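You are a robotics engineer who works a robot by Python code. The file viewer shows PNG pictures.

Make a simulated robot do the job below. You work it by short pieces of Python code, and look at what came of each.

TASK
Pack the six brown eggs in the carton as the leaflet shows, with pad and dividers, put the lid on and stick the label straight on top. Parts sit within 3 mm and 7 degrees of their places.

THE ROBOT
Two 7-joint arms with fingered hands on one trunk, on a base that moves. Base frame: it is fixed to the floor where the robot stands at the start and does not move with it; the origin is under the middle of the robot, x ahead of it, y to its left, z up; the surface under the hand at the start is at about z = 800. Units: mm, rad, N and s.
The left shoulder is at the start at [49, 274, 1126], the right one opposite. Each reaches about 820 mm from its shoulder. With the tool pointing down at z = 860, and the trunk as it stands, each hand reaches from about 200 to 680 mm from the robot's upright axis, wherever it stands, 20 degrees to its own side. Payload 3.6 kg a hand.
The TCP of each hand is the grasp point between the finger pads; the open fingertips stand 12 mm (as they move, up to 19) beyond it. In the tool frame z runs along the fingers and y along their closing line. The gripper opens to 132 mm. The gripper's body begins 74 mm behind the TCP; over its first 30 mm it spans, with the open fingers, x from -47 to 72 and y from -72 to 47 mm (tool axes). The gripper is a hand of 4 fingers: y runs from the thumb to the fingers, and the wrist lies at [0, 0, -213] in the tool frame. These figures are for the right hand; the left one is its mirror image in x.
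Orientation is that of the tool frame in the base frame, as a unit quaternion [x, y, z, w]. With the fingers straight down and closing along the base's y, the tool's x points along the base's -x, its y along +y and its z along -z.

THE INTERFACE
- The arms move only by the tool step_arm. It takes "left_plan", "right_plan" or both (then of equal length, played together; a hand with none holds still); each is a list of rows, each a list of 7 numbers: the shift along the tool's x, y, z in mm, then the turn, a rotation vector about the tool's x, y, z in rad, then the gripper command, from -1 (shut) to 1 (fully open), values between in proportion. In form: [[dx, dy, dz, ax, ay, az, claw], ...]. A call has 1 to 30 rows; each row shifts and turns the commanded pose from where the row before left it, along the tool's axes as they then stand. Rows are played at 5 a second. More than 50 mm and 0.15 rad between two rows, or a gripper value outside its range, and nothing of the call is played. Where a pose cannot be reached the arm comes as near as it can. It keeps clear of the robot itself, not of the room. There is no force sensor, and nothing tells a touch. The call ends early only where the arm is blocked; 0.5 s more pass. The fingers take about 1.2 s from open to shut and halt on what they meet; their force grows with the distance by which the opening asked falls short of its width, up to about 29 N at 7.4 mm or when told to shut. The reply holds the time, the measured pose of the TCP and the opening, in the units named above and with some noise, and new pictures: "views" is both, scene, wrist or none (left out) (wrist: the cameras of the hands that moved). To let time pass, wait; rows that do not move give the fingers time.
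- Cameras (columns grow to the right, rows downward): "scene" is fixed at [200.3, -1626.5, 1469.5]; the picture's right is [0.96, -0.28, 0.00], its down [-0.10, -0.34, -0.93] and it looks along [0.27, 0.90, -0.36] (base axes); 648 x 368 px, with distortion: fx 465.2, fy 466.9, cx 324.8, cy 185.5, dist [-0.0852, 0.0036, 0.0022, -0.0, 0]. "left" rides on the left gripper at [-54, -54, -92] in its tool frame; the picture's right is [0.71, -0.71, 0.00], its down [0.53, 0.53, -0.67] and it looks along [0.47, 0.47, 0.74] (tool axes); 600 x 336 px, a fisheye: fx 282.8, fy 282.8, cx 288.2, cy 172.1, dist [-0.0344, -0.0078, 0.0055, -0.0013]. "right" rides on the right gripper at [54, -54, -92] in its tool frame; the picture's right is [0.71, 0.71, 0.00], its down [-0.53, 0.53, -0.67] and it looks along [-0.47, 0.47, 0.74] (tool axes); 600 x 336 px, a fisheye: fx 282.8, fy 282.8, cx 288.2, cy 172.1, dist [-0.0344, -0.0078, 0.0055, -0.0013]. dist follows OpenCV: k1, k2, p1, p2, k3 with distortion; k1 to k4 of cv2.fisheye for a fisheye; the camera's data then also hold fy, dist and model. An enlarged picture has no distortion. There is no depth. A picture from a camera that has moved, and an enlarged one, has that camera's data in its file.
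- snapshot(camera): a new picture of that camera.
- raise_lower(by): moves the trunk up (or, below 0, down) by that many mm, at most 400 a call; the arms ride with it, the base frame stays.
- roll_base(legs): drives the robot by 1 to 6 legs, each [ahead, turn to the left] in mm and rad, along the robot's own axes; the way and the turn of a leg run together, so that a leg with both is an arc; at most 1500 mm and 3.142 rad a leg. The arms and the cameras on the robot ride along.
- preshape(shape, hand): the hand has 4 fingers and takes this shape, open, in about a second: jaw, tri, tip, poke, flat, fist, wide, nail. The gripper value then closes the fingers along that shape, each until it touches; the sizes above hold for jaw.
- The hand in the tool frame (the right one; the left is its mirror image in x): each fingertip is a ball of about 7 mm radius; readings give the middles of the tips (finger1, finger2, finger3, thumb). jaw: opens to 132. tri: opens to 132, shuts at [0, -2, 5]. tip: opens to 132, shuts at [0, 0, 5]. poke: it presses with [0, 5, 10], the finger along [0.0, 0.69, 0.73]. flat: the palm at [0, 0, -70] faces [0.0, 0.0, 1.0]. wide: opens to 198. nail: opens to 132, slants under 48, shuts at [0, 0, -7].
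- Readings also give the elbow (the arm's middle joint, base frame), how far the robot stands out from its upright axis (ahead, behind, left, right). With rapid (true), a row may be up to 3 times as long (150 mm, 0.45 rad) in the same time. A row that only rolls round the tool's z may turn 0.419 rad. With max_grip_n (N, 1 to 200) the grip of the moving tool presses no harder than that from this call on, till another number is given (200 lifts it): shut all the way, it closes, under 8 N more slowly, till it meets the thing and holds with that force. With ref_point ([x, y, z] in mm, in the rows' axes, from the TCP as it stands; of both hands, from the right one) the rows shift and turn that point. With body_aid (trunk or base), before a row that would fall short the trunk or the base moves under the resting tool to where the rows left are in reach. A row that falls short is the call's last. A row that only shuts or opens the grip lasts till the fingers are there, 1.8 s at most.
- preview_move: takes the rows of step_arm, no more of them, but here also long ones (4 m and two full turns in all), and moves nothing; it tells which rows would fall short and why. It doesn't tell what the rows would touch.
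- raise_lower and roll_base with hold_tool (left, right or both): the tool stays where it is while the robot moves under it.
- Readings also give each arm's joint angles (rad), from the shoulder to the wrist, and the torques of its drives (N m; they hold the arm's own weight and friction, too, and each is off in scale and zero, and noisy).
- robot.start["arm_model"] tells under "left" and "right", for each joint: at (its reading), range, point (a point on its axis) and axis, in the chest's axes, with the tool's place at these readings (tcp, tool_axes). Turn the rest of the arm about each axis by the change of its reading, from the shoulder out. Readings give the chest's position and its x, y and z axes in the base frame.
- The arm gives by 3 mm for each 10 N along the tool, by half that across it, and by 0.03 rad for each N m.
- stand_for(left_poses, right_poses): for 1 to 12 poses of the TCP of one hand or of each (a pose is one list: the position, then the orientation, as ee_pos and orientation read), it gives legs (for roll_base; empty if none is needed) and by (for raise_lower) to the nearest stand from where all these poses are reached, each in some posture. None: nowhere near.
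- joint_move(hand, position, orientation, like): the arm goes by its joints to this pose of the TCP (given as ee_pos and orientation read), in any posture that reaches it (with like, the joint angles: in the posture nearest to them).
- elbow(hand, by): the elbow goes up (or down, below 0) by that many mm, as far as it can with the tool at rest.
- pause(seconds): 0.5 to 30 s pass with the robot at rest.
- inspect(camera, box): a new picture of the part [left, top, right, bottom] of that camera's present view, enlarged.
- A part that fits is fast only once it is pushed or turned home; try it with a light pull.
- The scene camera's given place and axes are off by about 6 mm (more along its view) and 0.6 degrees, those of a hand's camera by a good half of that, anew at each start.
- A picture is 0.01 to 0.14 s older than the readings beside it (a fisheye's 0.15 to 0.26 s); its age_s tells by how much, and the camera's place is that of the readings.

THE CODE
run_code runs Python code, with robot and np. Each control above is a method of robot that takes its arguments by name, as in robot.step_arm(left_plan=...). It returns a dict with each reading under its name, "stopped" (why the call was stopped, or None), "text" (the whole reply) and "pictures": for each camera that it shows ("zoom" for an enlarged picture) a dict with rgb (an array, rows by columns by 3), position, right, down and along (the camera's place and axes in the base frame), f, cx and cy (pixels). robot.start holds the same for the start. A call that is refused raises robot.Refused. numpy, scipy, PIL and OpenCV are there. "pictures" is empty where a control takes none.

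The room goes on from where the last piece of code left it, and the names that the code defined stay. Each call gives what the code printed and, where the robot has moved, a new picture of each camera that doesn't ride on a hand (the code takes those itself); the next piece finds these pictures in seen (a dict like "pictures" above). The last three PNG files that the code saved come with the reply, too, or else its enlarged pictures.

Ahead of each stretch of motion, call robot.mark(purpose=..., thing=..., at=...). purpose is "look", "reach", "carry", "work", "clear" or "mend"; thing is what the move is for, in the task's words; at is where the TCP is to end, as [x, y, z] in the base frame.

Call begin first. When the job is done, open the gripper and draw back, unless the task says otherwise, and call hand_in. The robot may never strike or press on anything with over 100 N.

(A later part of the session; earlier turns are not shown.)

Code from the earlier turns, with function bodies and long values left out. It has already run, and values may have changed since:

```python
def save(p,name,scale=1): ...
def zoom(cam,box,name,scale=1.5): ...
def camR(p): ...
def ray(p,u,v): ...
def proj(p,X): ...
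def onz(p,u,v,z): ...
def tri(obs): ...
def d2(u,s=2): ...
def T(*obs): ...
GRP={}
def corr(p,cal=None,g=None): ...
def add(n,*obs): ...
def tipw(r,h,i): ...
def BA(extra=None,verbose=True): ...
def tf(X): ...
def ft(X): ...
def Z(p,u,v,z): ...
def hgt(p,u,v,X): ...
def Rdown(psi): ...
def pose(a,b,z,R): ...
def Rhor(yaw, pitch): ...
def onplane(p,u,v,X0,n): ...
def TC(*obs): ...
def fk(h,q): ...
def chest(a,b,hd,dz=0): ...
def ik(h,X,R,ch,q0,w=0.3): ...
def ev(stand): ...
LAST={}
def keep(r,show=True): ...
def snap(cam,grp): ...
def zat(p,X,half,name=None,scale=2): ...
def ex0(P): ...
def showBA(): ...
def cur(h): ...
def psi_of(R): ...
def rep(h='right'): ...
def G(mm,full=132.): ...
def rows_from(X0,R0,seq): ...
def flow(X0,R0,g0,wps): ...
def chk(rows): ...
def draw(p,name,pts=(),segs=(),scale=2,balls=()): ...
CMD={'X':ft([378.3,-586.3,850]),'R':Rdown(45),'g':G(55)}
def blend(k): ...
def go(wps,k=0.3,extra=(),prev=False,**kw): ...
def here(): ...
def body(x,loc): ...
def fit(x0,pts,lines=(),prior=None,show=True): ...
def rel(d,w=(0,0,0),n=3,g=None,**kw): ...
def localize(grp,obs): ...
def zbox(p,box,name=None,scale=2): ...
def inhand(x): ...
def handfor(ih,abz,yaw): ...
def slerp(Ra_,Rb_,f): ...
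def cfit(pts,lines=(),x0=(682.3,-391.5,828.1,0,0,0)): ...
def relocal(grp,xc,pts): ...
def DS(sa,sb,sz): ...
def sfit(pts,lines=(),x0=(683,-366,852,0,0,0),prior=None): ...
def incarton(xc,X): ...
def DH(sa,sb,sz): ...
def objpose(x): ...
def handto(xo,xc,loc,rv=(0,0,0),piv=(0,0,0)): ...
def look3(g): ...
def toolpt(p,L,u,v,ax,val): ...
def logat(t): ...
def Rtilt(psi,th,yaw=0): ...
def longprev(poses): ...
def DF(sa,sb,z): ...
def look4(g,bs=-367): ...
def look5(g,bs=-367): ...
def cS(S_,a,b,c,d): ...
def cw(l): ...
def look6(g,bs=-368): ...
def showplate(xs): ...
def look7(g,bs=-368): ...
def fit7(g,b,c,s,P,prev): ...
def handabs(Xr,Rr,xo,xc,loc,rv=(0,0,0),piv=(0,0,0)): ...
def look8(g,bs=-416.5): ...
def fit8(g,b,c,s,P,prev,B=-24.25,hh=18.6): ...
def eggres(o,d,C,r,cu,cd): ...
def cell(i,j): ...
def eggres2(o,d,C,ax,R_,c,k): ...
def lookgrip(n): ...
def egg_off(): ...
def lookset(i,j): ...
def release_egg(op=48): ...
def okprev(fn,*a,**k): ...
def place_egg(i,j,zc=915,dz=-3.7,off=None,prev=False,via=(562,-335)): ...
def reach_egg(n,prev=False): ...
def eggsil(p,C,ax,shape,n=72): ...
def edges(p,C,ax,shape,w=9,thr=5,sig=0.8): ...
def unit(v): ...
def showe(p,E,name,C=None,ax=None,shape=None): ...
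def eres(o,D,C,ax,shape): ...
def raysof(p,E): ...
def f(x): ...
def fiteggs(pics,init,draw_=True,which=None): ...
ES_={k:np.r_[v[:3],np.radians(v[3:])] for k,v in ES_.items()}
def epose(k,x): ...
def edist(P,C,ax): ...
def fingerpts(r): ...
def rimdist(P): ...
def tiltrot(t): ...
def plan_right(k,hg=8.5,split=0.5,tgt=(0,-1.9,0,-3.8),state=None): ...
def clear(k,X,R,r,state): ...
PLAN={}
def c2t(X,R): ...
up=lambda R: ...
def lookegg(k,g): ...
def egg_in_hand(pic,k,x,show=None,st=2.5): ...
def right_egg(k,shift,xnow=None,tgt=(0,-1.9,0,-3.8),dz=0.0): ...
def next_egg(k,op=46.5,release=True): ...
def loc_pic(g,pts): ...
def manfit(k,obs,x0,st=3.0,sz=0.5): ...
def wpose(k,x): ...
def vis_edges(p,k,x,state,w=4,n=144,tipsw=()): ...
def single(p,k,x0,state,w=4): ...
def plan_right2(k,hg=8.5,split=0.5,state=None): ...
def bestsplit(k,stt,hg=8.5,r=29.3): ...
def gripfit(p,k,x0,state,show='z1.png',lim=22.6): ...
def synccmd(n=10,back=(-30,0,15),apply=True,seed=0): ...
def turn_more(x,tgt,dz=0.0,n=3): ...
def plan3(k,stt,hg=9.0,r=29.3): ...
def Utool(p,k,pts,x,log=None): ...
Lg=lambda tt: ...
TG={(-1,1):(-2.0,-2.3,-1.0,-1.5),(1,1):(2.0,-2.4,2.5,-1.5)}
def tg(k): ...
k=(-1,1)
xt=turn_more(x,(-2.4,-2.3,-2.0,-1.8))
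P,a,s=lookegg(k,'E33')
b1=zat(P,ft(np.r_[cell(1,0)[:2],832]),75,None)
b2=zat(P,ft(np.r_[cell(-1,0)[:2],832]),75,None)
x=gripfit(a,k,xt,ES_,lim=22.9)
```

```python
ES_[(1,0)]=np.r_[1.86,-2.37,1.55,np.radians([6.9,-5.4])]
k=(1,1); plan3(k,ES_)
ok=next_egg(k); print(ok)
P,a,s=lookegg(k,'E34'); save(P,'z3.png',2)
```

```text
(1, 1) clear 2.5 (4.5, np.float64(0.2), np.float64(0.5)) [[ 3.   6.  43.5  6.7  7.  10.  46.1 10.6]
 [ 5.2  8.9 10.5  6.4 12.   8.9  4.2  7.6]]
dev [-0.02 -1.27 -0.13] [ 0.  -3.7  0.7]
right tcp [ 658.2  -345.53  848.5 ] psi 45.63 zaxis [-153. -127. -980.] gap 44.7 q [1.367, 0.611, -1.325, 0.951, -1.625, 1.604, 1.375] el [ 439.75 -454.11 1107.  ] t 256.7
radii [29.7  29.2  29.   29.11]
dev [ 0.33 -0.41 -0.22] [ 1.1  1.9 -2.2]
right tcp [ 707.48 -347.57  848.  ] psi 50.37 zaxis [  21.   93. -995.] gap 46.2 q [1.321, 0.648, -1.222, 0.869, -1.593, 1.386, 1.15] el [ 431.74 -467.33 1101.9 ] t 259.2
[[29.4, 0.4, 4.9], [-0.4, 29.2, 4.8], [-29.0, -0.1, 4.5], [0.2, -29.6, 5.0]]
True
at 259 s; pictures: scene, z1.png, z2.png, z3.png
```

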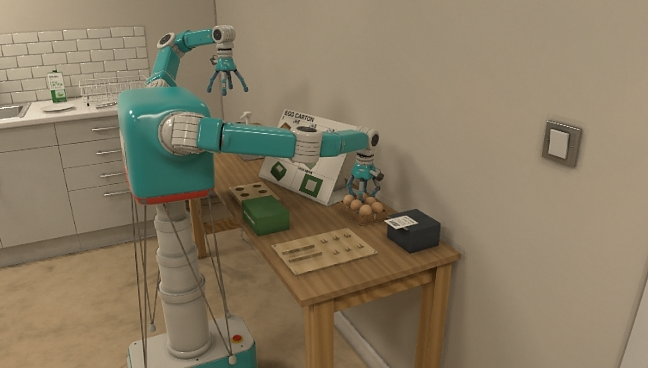

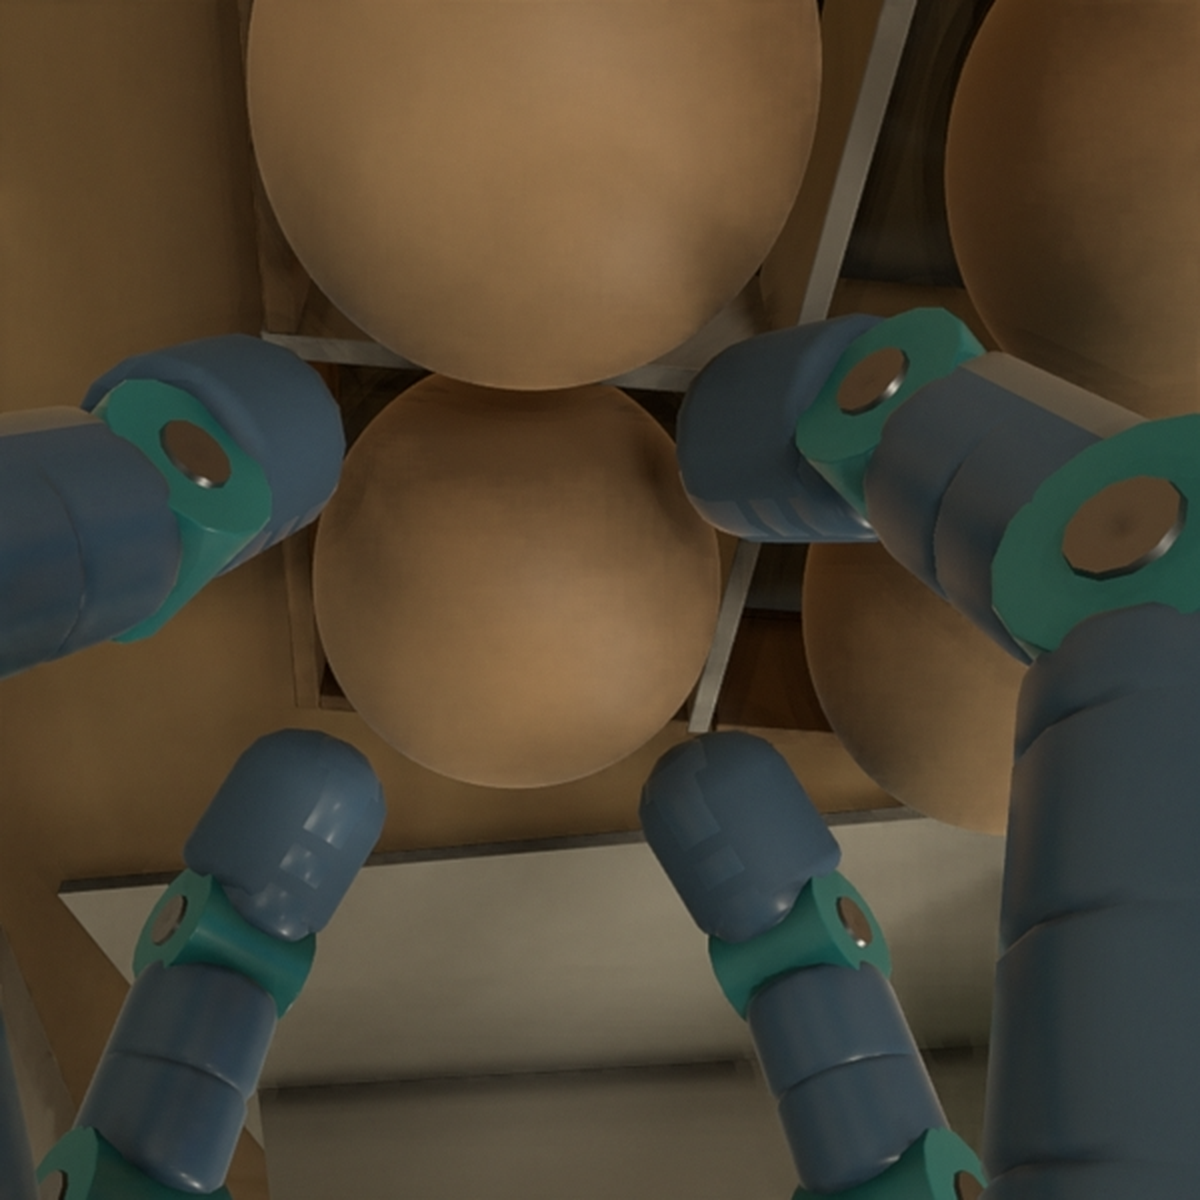

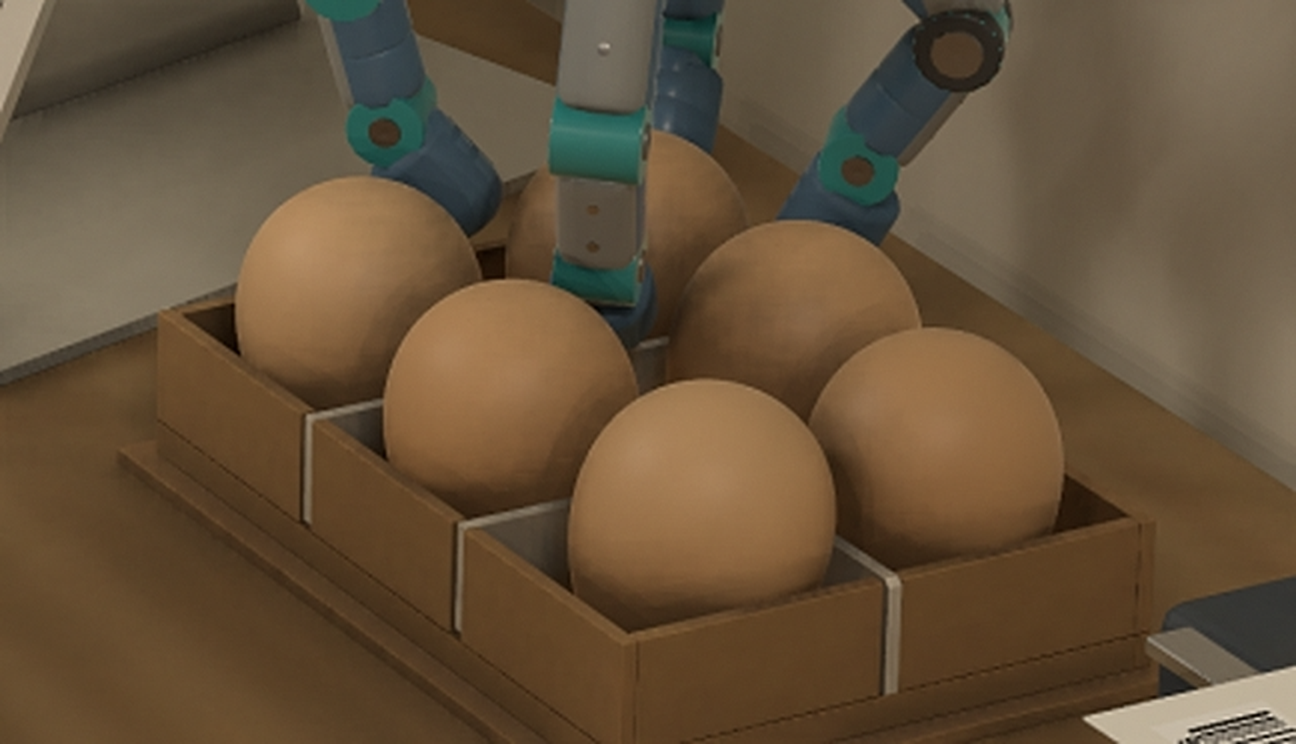

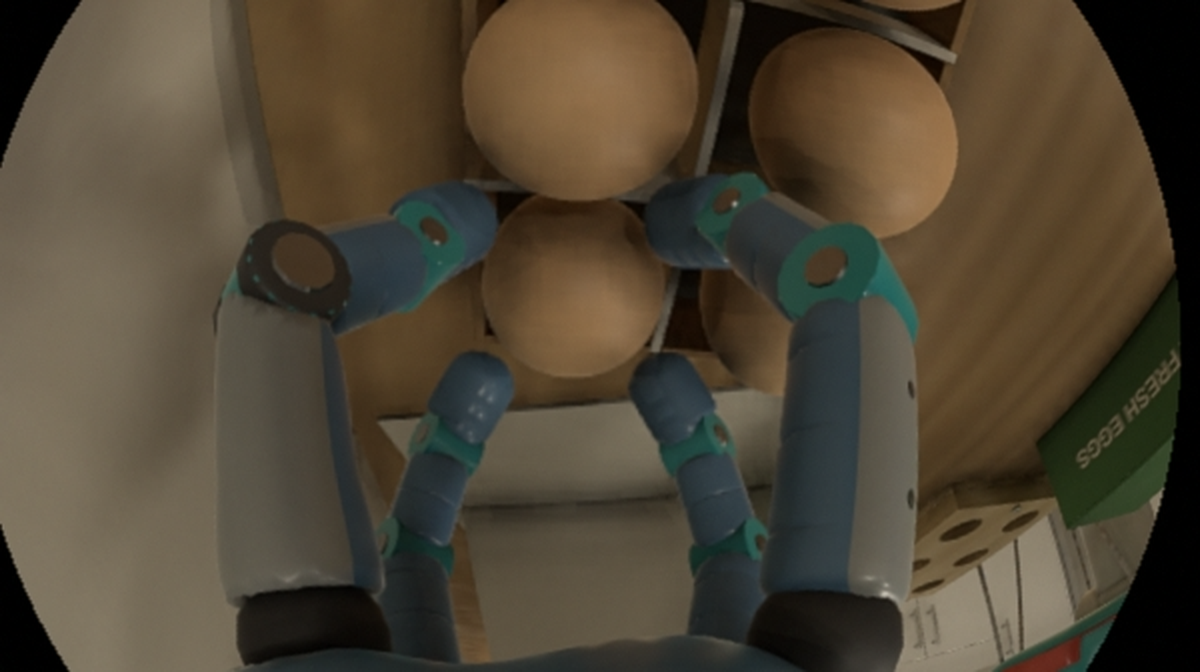

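```python
loc_pic('E34',[(a,699,731,(0,74.35,0)),(a,297,707,(50.15,74.35,0)),(a,263,333,(50.15,23.0,0)),(P,955,58,(-50.15,-24.25,0))])
x=gripfit(a,k,ES_[k],ES_,lim=20)
b2=zat(P,ft(np.r_[cell(-1,0)[:2],832]),75,None)
r_=single(b2,(-1,0),ES_[(-1,0)],ES_); print(r_[0][:3],np.degrees(r_[0][3:5]),r_[0][5],r_[1:])
st=fiteggs([b2],ES_,which=[(-1,0)],draw_=False)
tips=np.array([tipw(LAST,'right',i) for i in range(4)])
C,e=epose(k,x); d=cw(C+4.8*e)+9*up(CMD['R'])-tf(tips.mean(0))-tf(GRP['E34'][:3]); print('shift',d)
```

```text
loc [ 0.18 -0.55  2.83 -0.15  0.47 -0.81] [ 0.6  1.9 -1.  -0.7 -0.2 -0.5  2.1  0.5]
(1, 1) off [ 0.04 -2.78  0.71] tilt [ 4.1 -7.8] sd [3.9 4.4] n 39
[-2.58 -2.    1.23] [-2.78 -4.12] -0.09268081842397015 (array([0.53, 0.85]), array([-0.85,  0.53]), np.float64(-4.966178737568224), np.float64(0.29303591633322007), np.float64(0.16362095198535312), np.float64(0.28485861759146175), 112)
(-1, 0) off [-2.8  -1.84  0.84] |3.3| tilt deg [-2.9 -4.1] |5.1| sd [0.7 0.5] at hole [-1.7 -0.3] [56] res 0.04
shift [-0.73  0.37 -3.53]
at 259 s; pictures: z1.png
```

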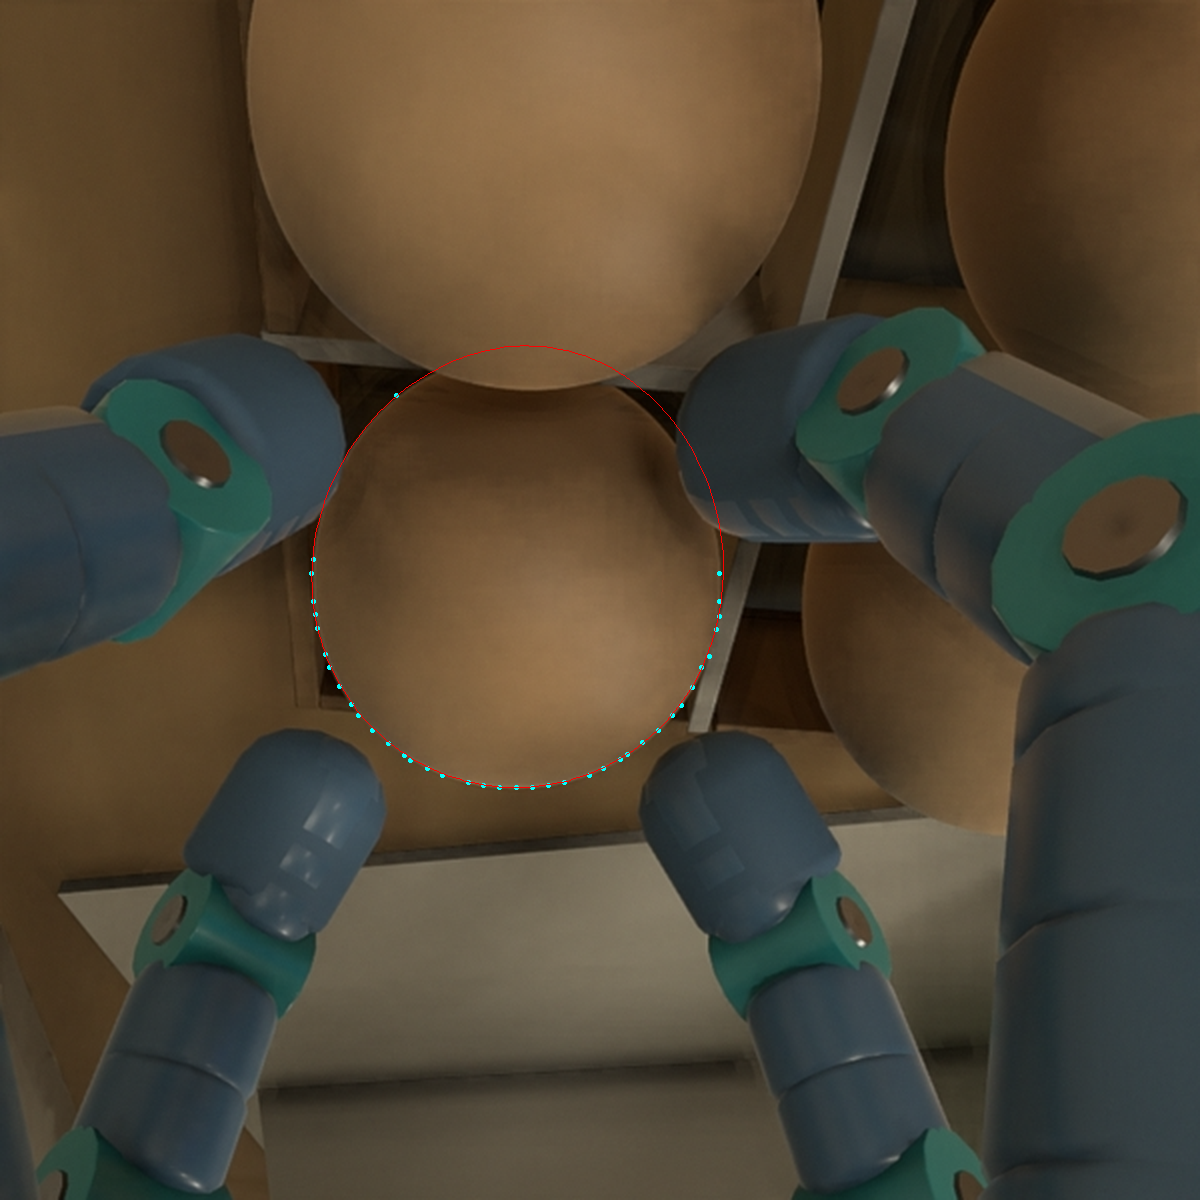

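```python
ES_[(-1,0)]=np.r_[-2.5,-2.1,1.4,np.radians([-2.8,-4.1])]
ES_[k]=np.r_[0.0,-2.6,1.4,np.radians([-7,-12])]
xt=right_egg(k,(-0.6,0.2,0),tgt=(-2.1,-2.4,-0.5,-1.0))
P,a,s=lookegg(k,'E35'); save(P,'z3.png',2)
```

```text
dev [ 0.27 -0.79 -0.15] [ 0.8  1.5 -4.3]
right tcp [ 706.92 -347.88  848.  ] psi 50.21 zaxis [  21.   93. -995.] gap 36.1 q [1.319, 0.651, -1.223, 0.876, -1.593, 1.384, 1.154] el [ 433.05 -472.63 1101.6 ] t 260.5
[[23.9, -0.4, 4.4], [-0.6, 24.3, 5.1], [-23.4, -0.1, 5.1], [0.5, -23.8, 4.7]]
dev [ 0.63 -0.07  0.57] [ 3.3 -0.2  2.2]
right tcp [ 707.19 -343.46  849.3 ] psi 50.31 zaxis [ -87.  -98. -991.] gap 35.9 q [1.419, 0.44, -1.318, 0.546, -1.639, 1.536, 1.072] el [ 449.04 -397.67 1107.9 ] t 262.1
[[23.9, -0.4, 4.4], [-0.6, 24.3, 5.1], [-23.4, -0.1, 5.1], [0.5, -23.8, 4.7]]
at 262 s; pictures: scene, z1.png, z2.png, z3.png
```

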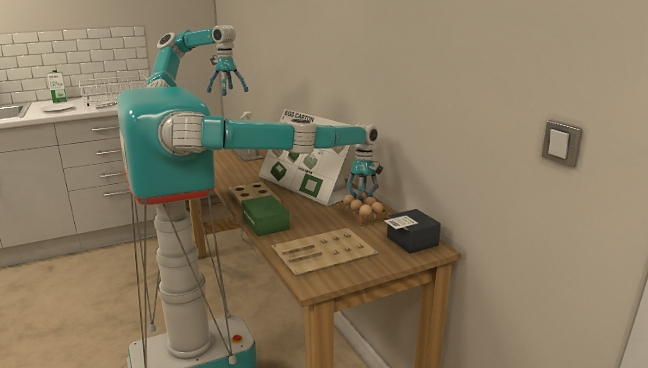

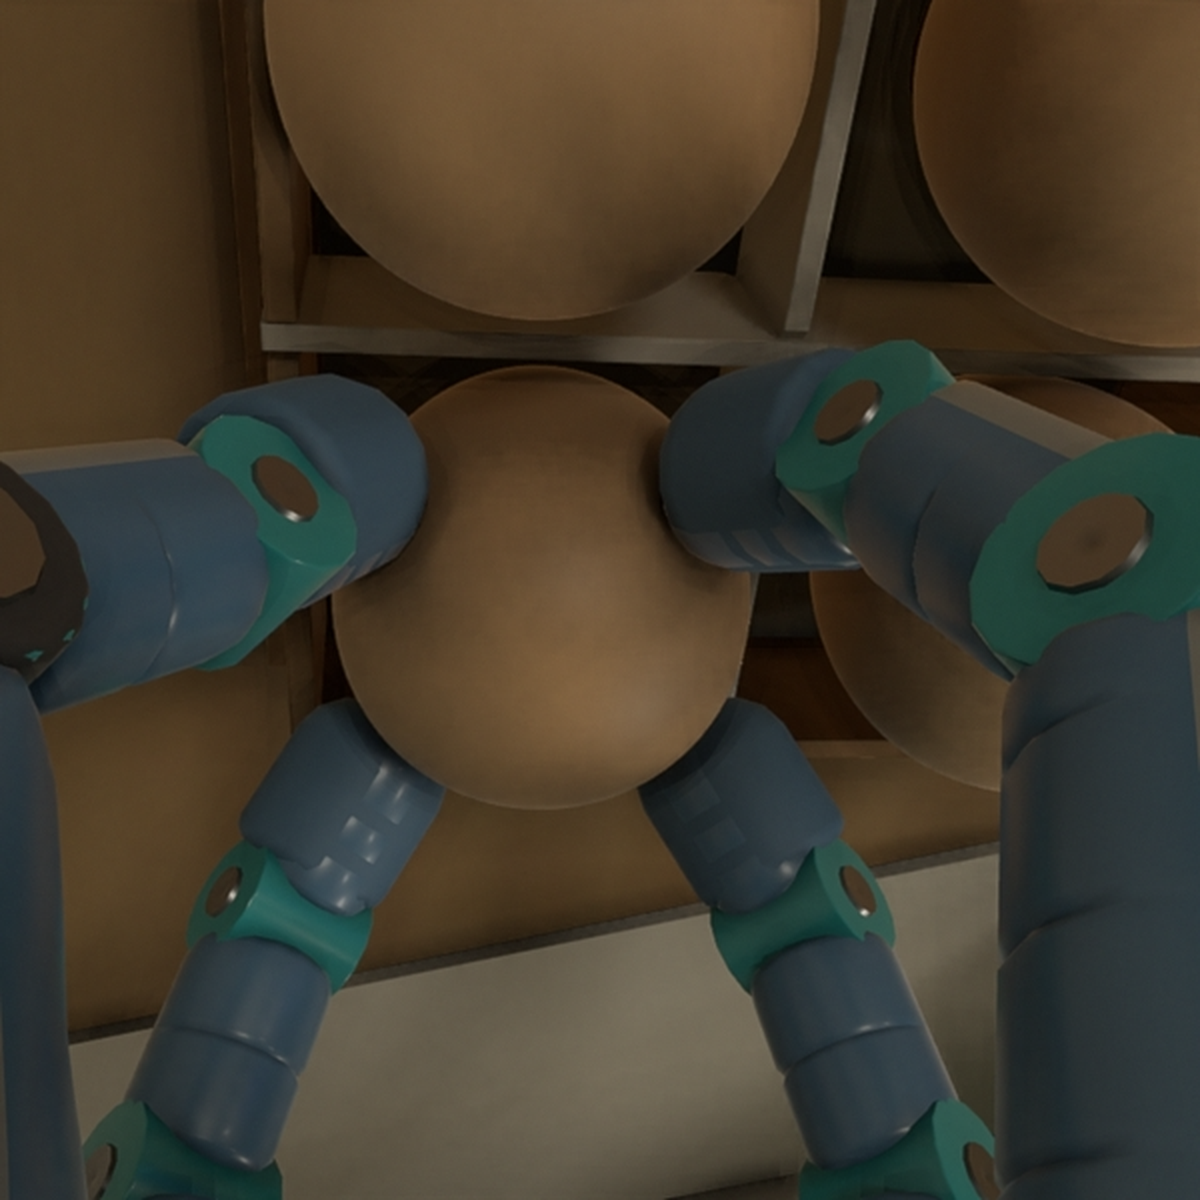

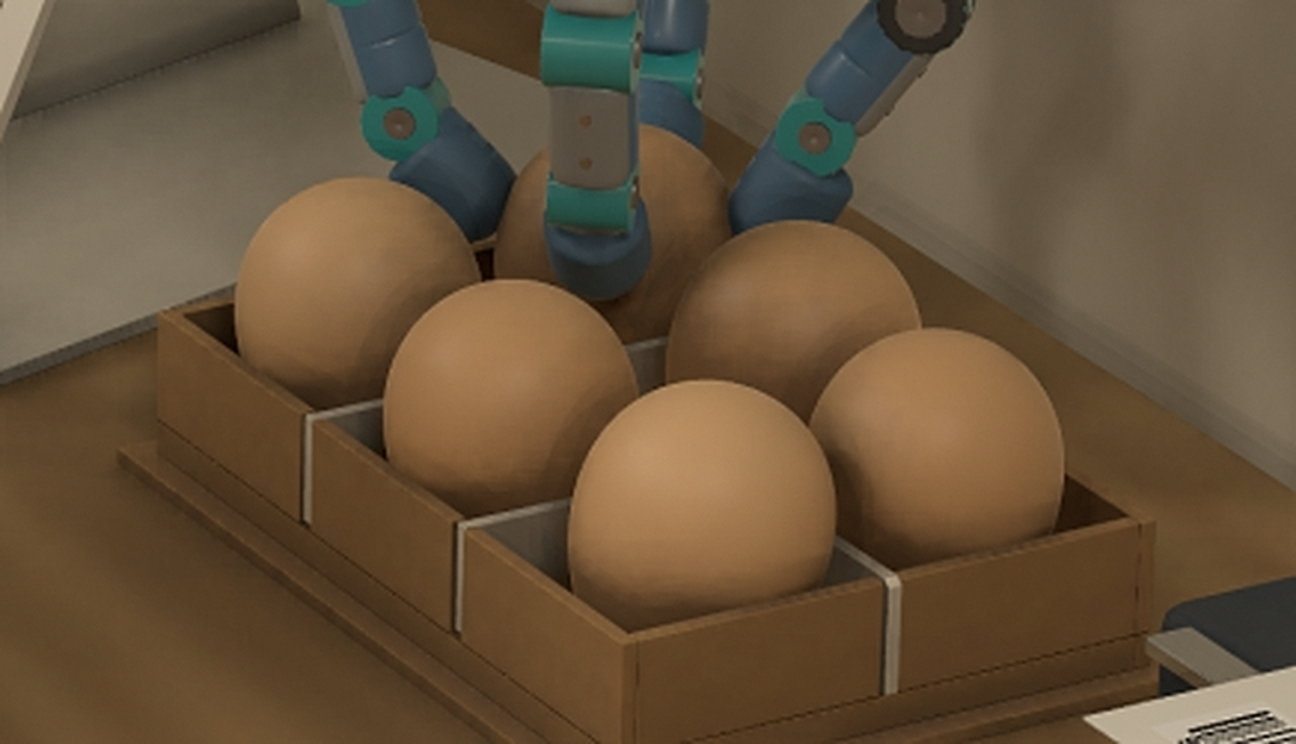

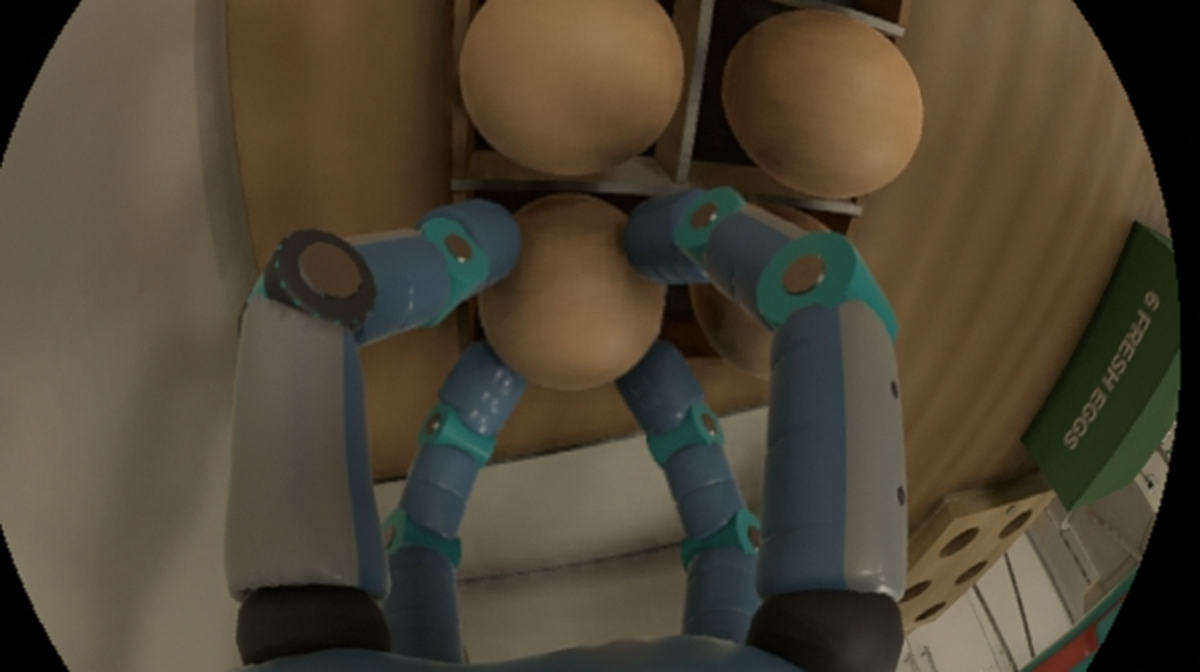

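```python
loc_pic('E35',[(a,262,337,(50.15,24.25,0)),(a,797,332,(0,22.8,0)),(P,861,210,(-50.15,24.25,0)),(P,904,32,(-50.15,-24.25,0))])
x=gripfit(a,k,xt,ES_,lim=22.9)
x2=gripfit(a,k,np.r_[xt[:3],np.radians([-6,-6])],ES_,lim=22.9,show=None)
```

```text
loc [-0.05  1.24  0.12  0.46  0.3  -0.43] [ 0.4 -0.6 -0.8  3.1  0.5 -0.1  0.3 -0.2]
(1, 1) off [-0.8  -1.09  1.96] tilt [ 2.6 -2.6] sd [0.7 0.7] n 47
(1, 1) off [-1.3   0.06 -0.41] tilt [-0.5  1.9] sd [0.5 0.9] n 38
at 262 s; pictures: z1.png
```

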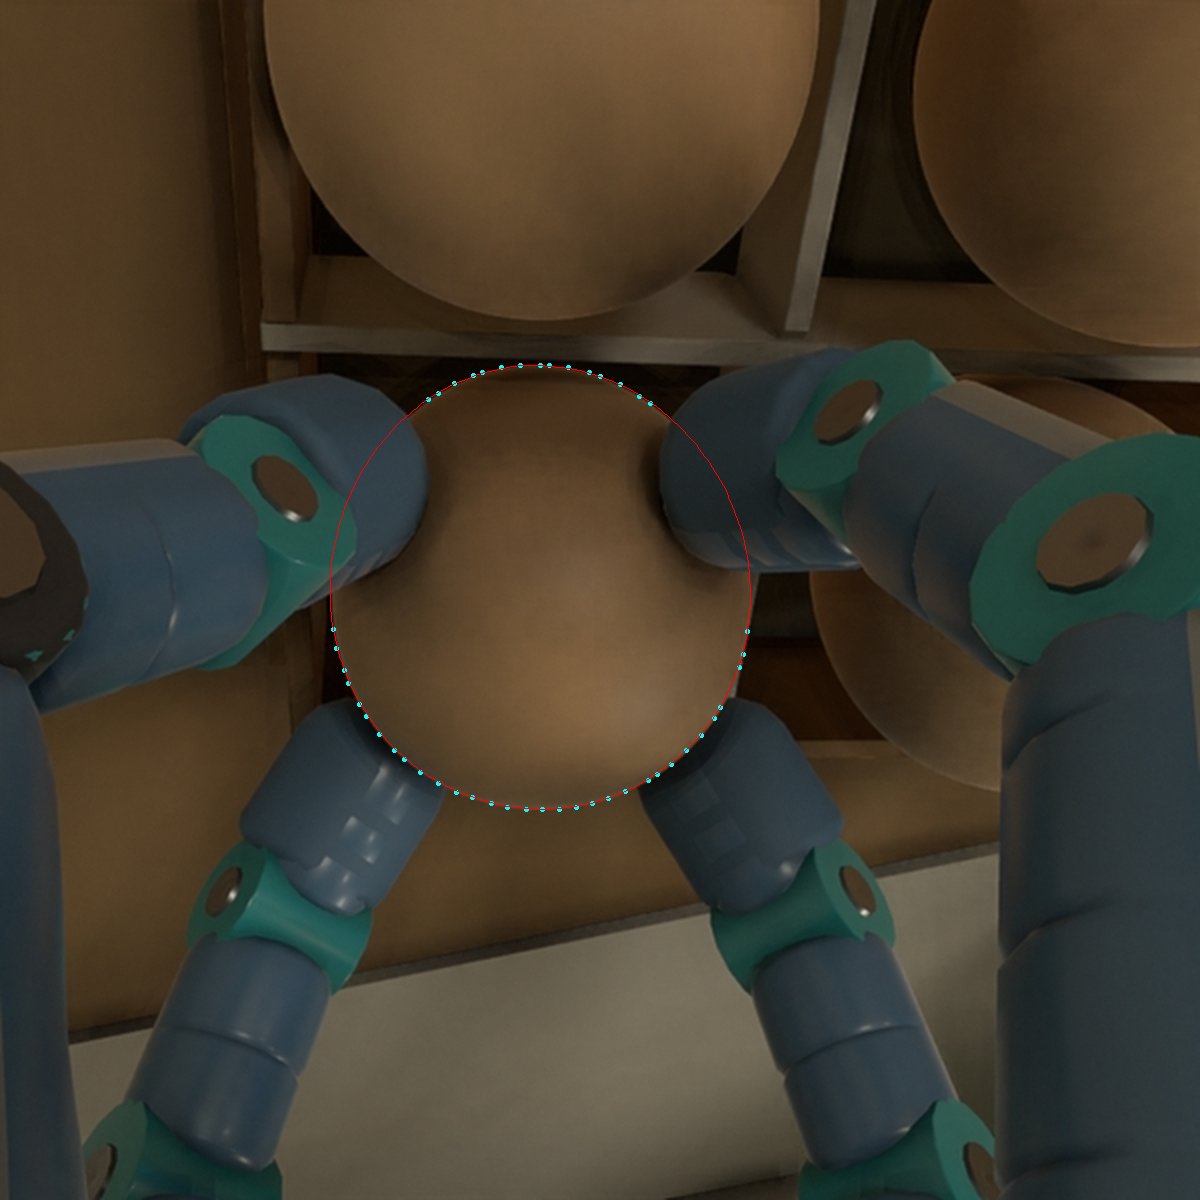

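```python
xt=turn_more(x,(-2.1,-2.3,-2.4,-2.8))
P,a,s=lookegg(k,'E36'); save(P,'z3.png',2)
```

```text
dev [-0.07  0.57  0.81] [ 1.1 -3.2  2.9]
right tcp [ 703.62 -344.15  849.6 ] psi 50.24 zaxis [   3.  -95. -996.] gap 36.1 q [1.382, 0.579, -1.321, 0.852, -1.681, 1.459, 1.244] el [ 440.9 -446.4 1111.3] t 263.1
at 263 s; pictures: scene, z1.png, z2.png, z3.png
```

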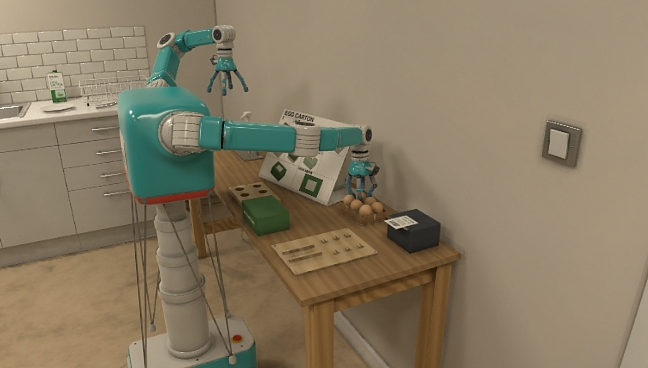

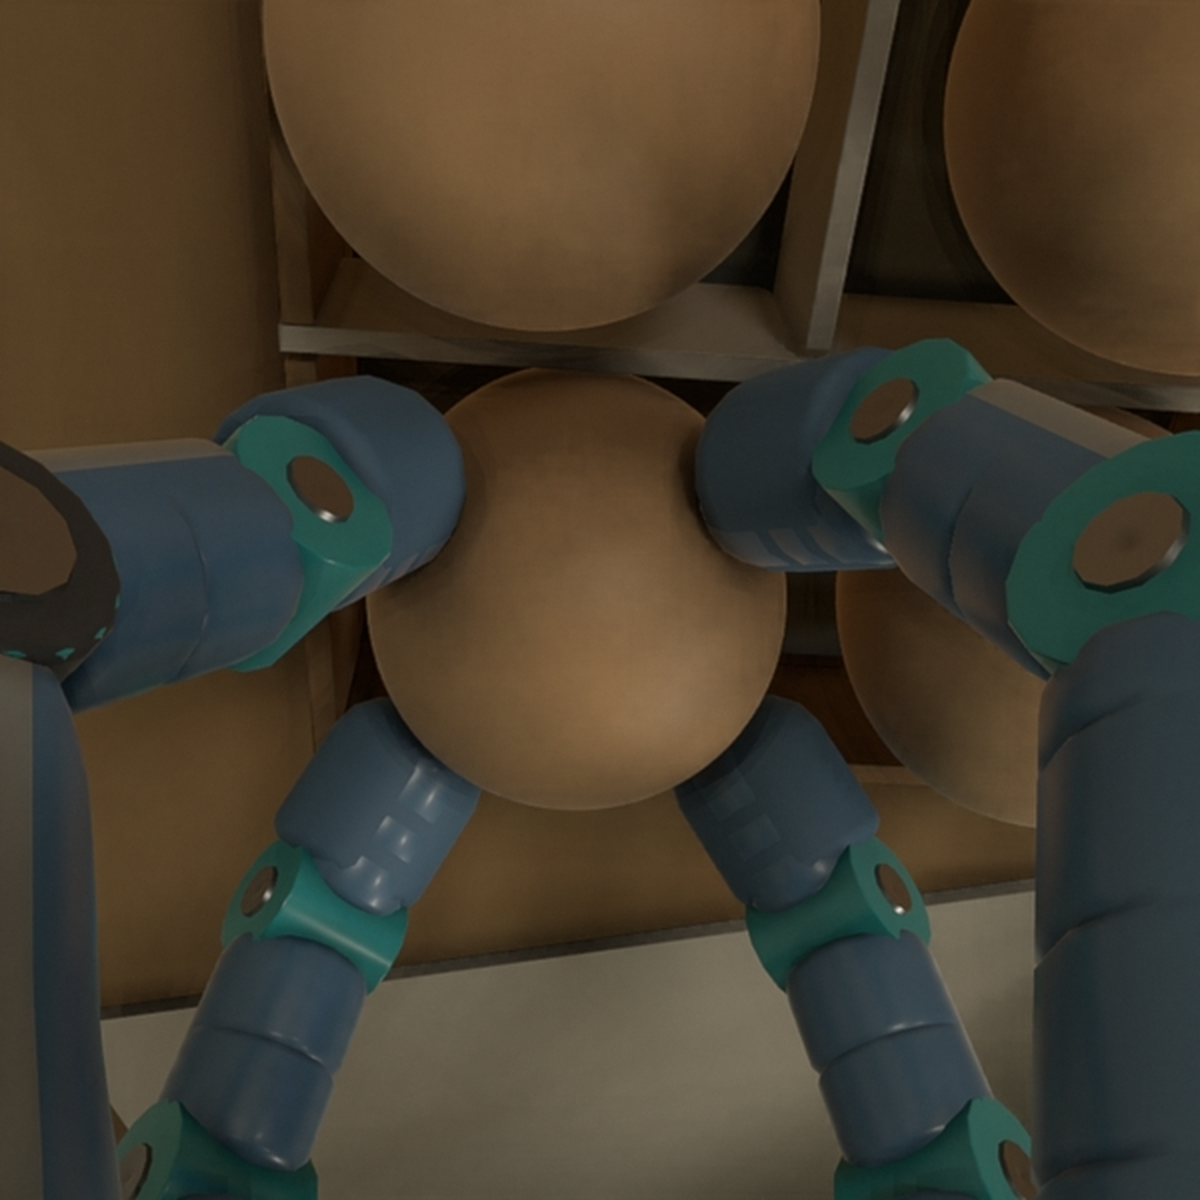

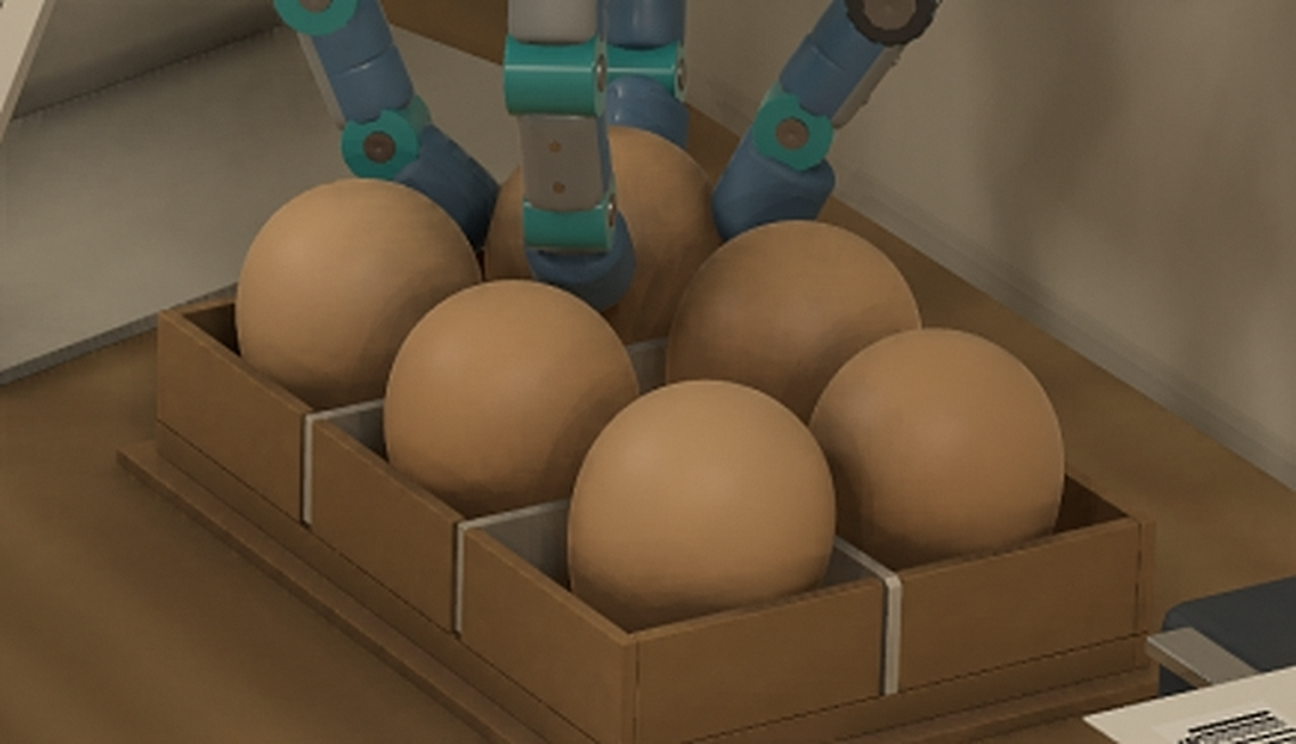

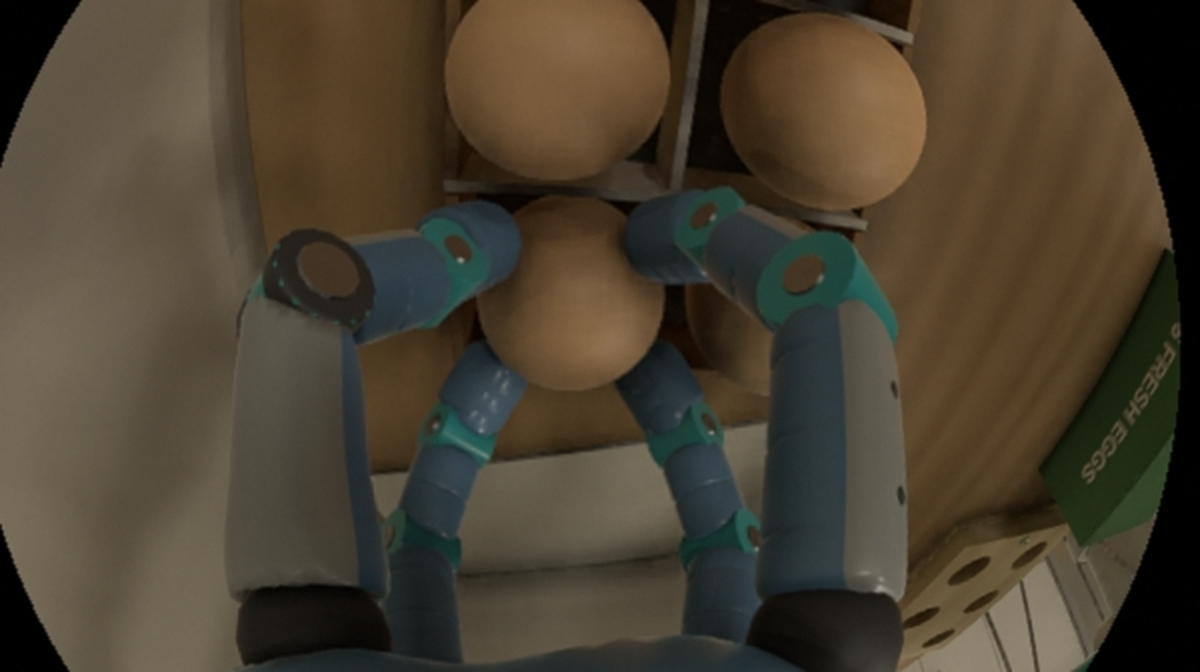

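```python
loc_pic('E36',[(a,279,337,(50.15,24.25,0)),(a,819,349,(0,22.8,0)),(P,865,225,(-50.15,24.25,0)),(P,912,39,(-50.15,-24.25,0))])
x=gripfit(a,k,xt,ES_,lim=22.9)
ES_[k]=x.copy()
TG[(1,0)]=(2.1,-2.4,2.2,-2.0); plan3((1,0),ES_)
for (X,R) in PLAN[(1,0)][:2]:
    Xt,Rt=c2t(X,R); print(Xt,tf(Rt.apply([0,0,1])),psi_of(Rt),np.linalg.norm(Xt-213*tf(Rt.apply([0,0,1]))-[144,-354,1165]))
```

```text
loc [ 0.43  0.56 -0.48  0.23 -0.21 -0.69] [ 0.8 -1.6 -3.8  3.2  0.1 -0.3 -0.1  0.1]
(1, 1) off [-2.9  -2.48  2.81] tilt [-3.5 -3.5] sd [0.7 0.9] n 47
(1, 0) clear 3.0 (0, np.float64(0.4), np.float64(0.5)) [[ 3.5  4.2 10.9  9.8  3.1  3.3  9.9 10.4]
 [ 7.9  9.8  7.7  6.5  7.7  7.   8.5  9.8]]
[ 710.6  -393.91  848.38] [-0.03  0.03 -1.  ] 45.89617497998566 584.821824207397
[ 709.28 -392.84  848.72] [ 0.05 -0.03 -1.  ] 45.89083488325488 565.247688168757
at 263 s; pictures: z1.png
```

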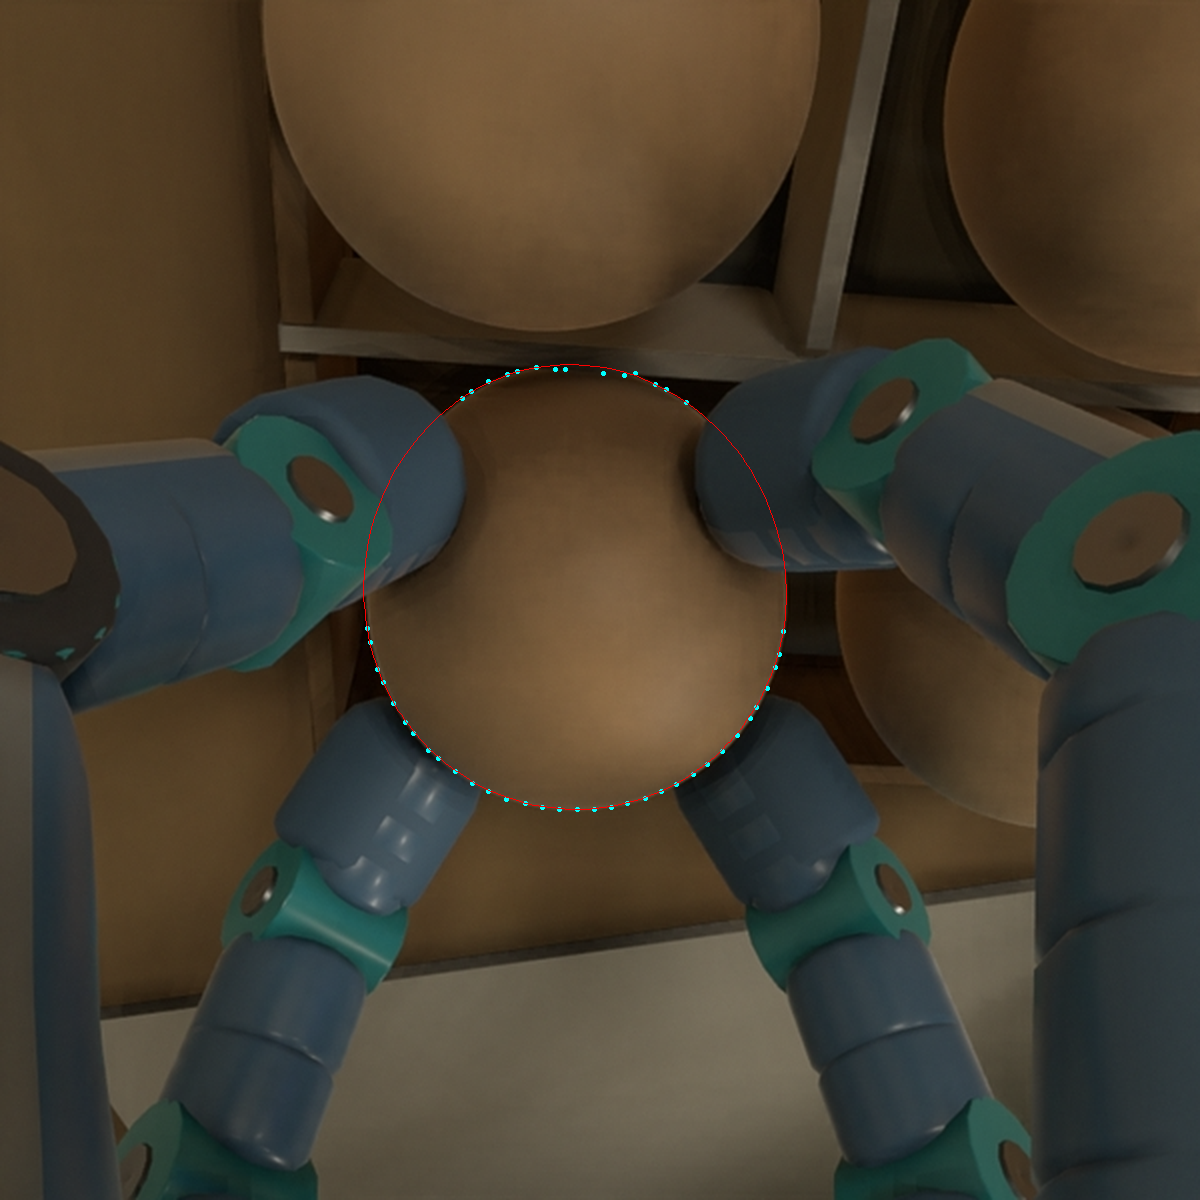

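```python
ES_[k]=np.r_[-2.3,-2.3,1.7,np.radians([-3.2,-3.4])]
k=(1,0)
ok=next_egg(k); print(ok)
P,a,s=lookegg(k,'E37'); save(P,'z3.png',2)
```

```text
dev [-0.06  0.06  0.61] [-4.1 -0.9  1.1]
right tcp [ 703.63 -344.66  849.4 ] psi 50.15 zaxis [   0. -100. -995.] gap 43.5 q [1.382, 0.579, -1.321, 0.852, -1.681, 1.459, 1.243] el [ 440.9 -446.4 1111.3] t 264.1
radii [29.3 29.1 29.1 28.4]
dev [-0.42  0.89  0.22] [ 2.1 -6.4  3.4]
right tcp [ 710.17 -393.02  848.6 ] psi 46.11 zaxis [ -27.   31. -999.] gap 45.6 q [1.342, 0.635, -1.251, 0.709, -1.583, 1.447, 1.089] el [ 432.8  -467.11 1107.6 ] t 266.6
[[30.2, -0.3, 5.1], [-0.7, 30.2, 5.6], [-30.3, -0.1, 5.6], [0.4, -29.9, 5.1]]
True
at 267 s; pictures: scene, z1.png, z2.png, z3.png
```

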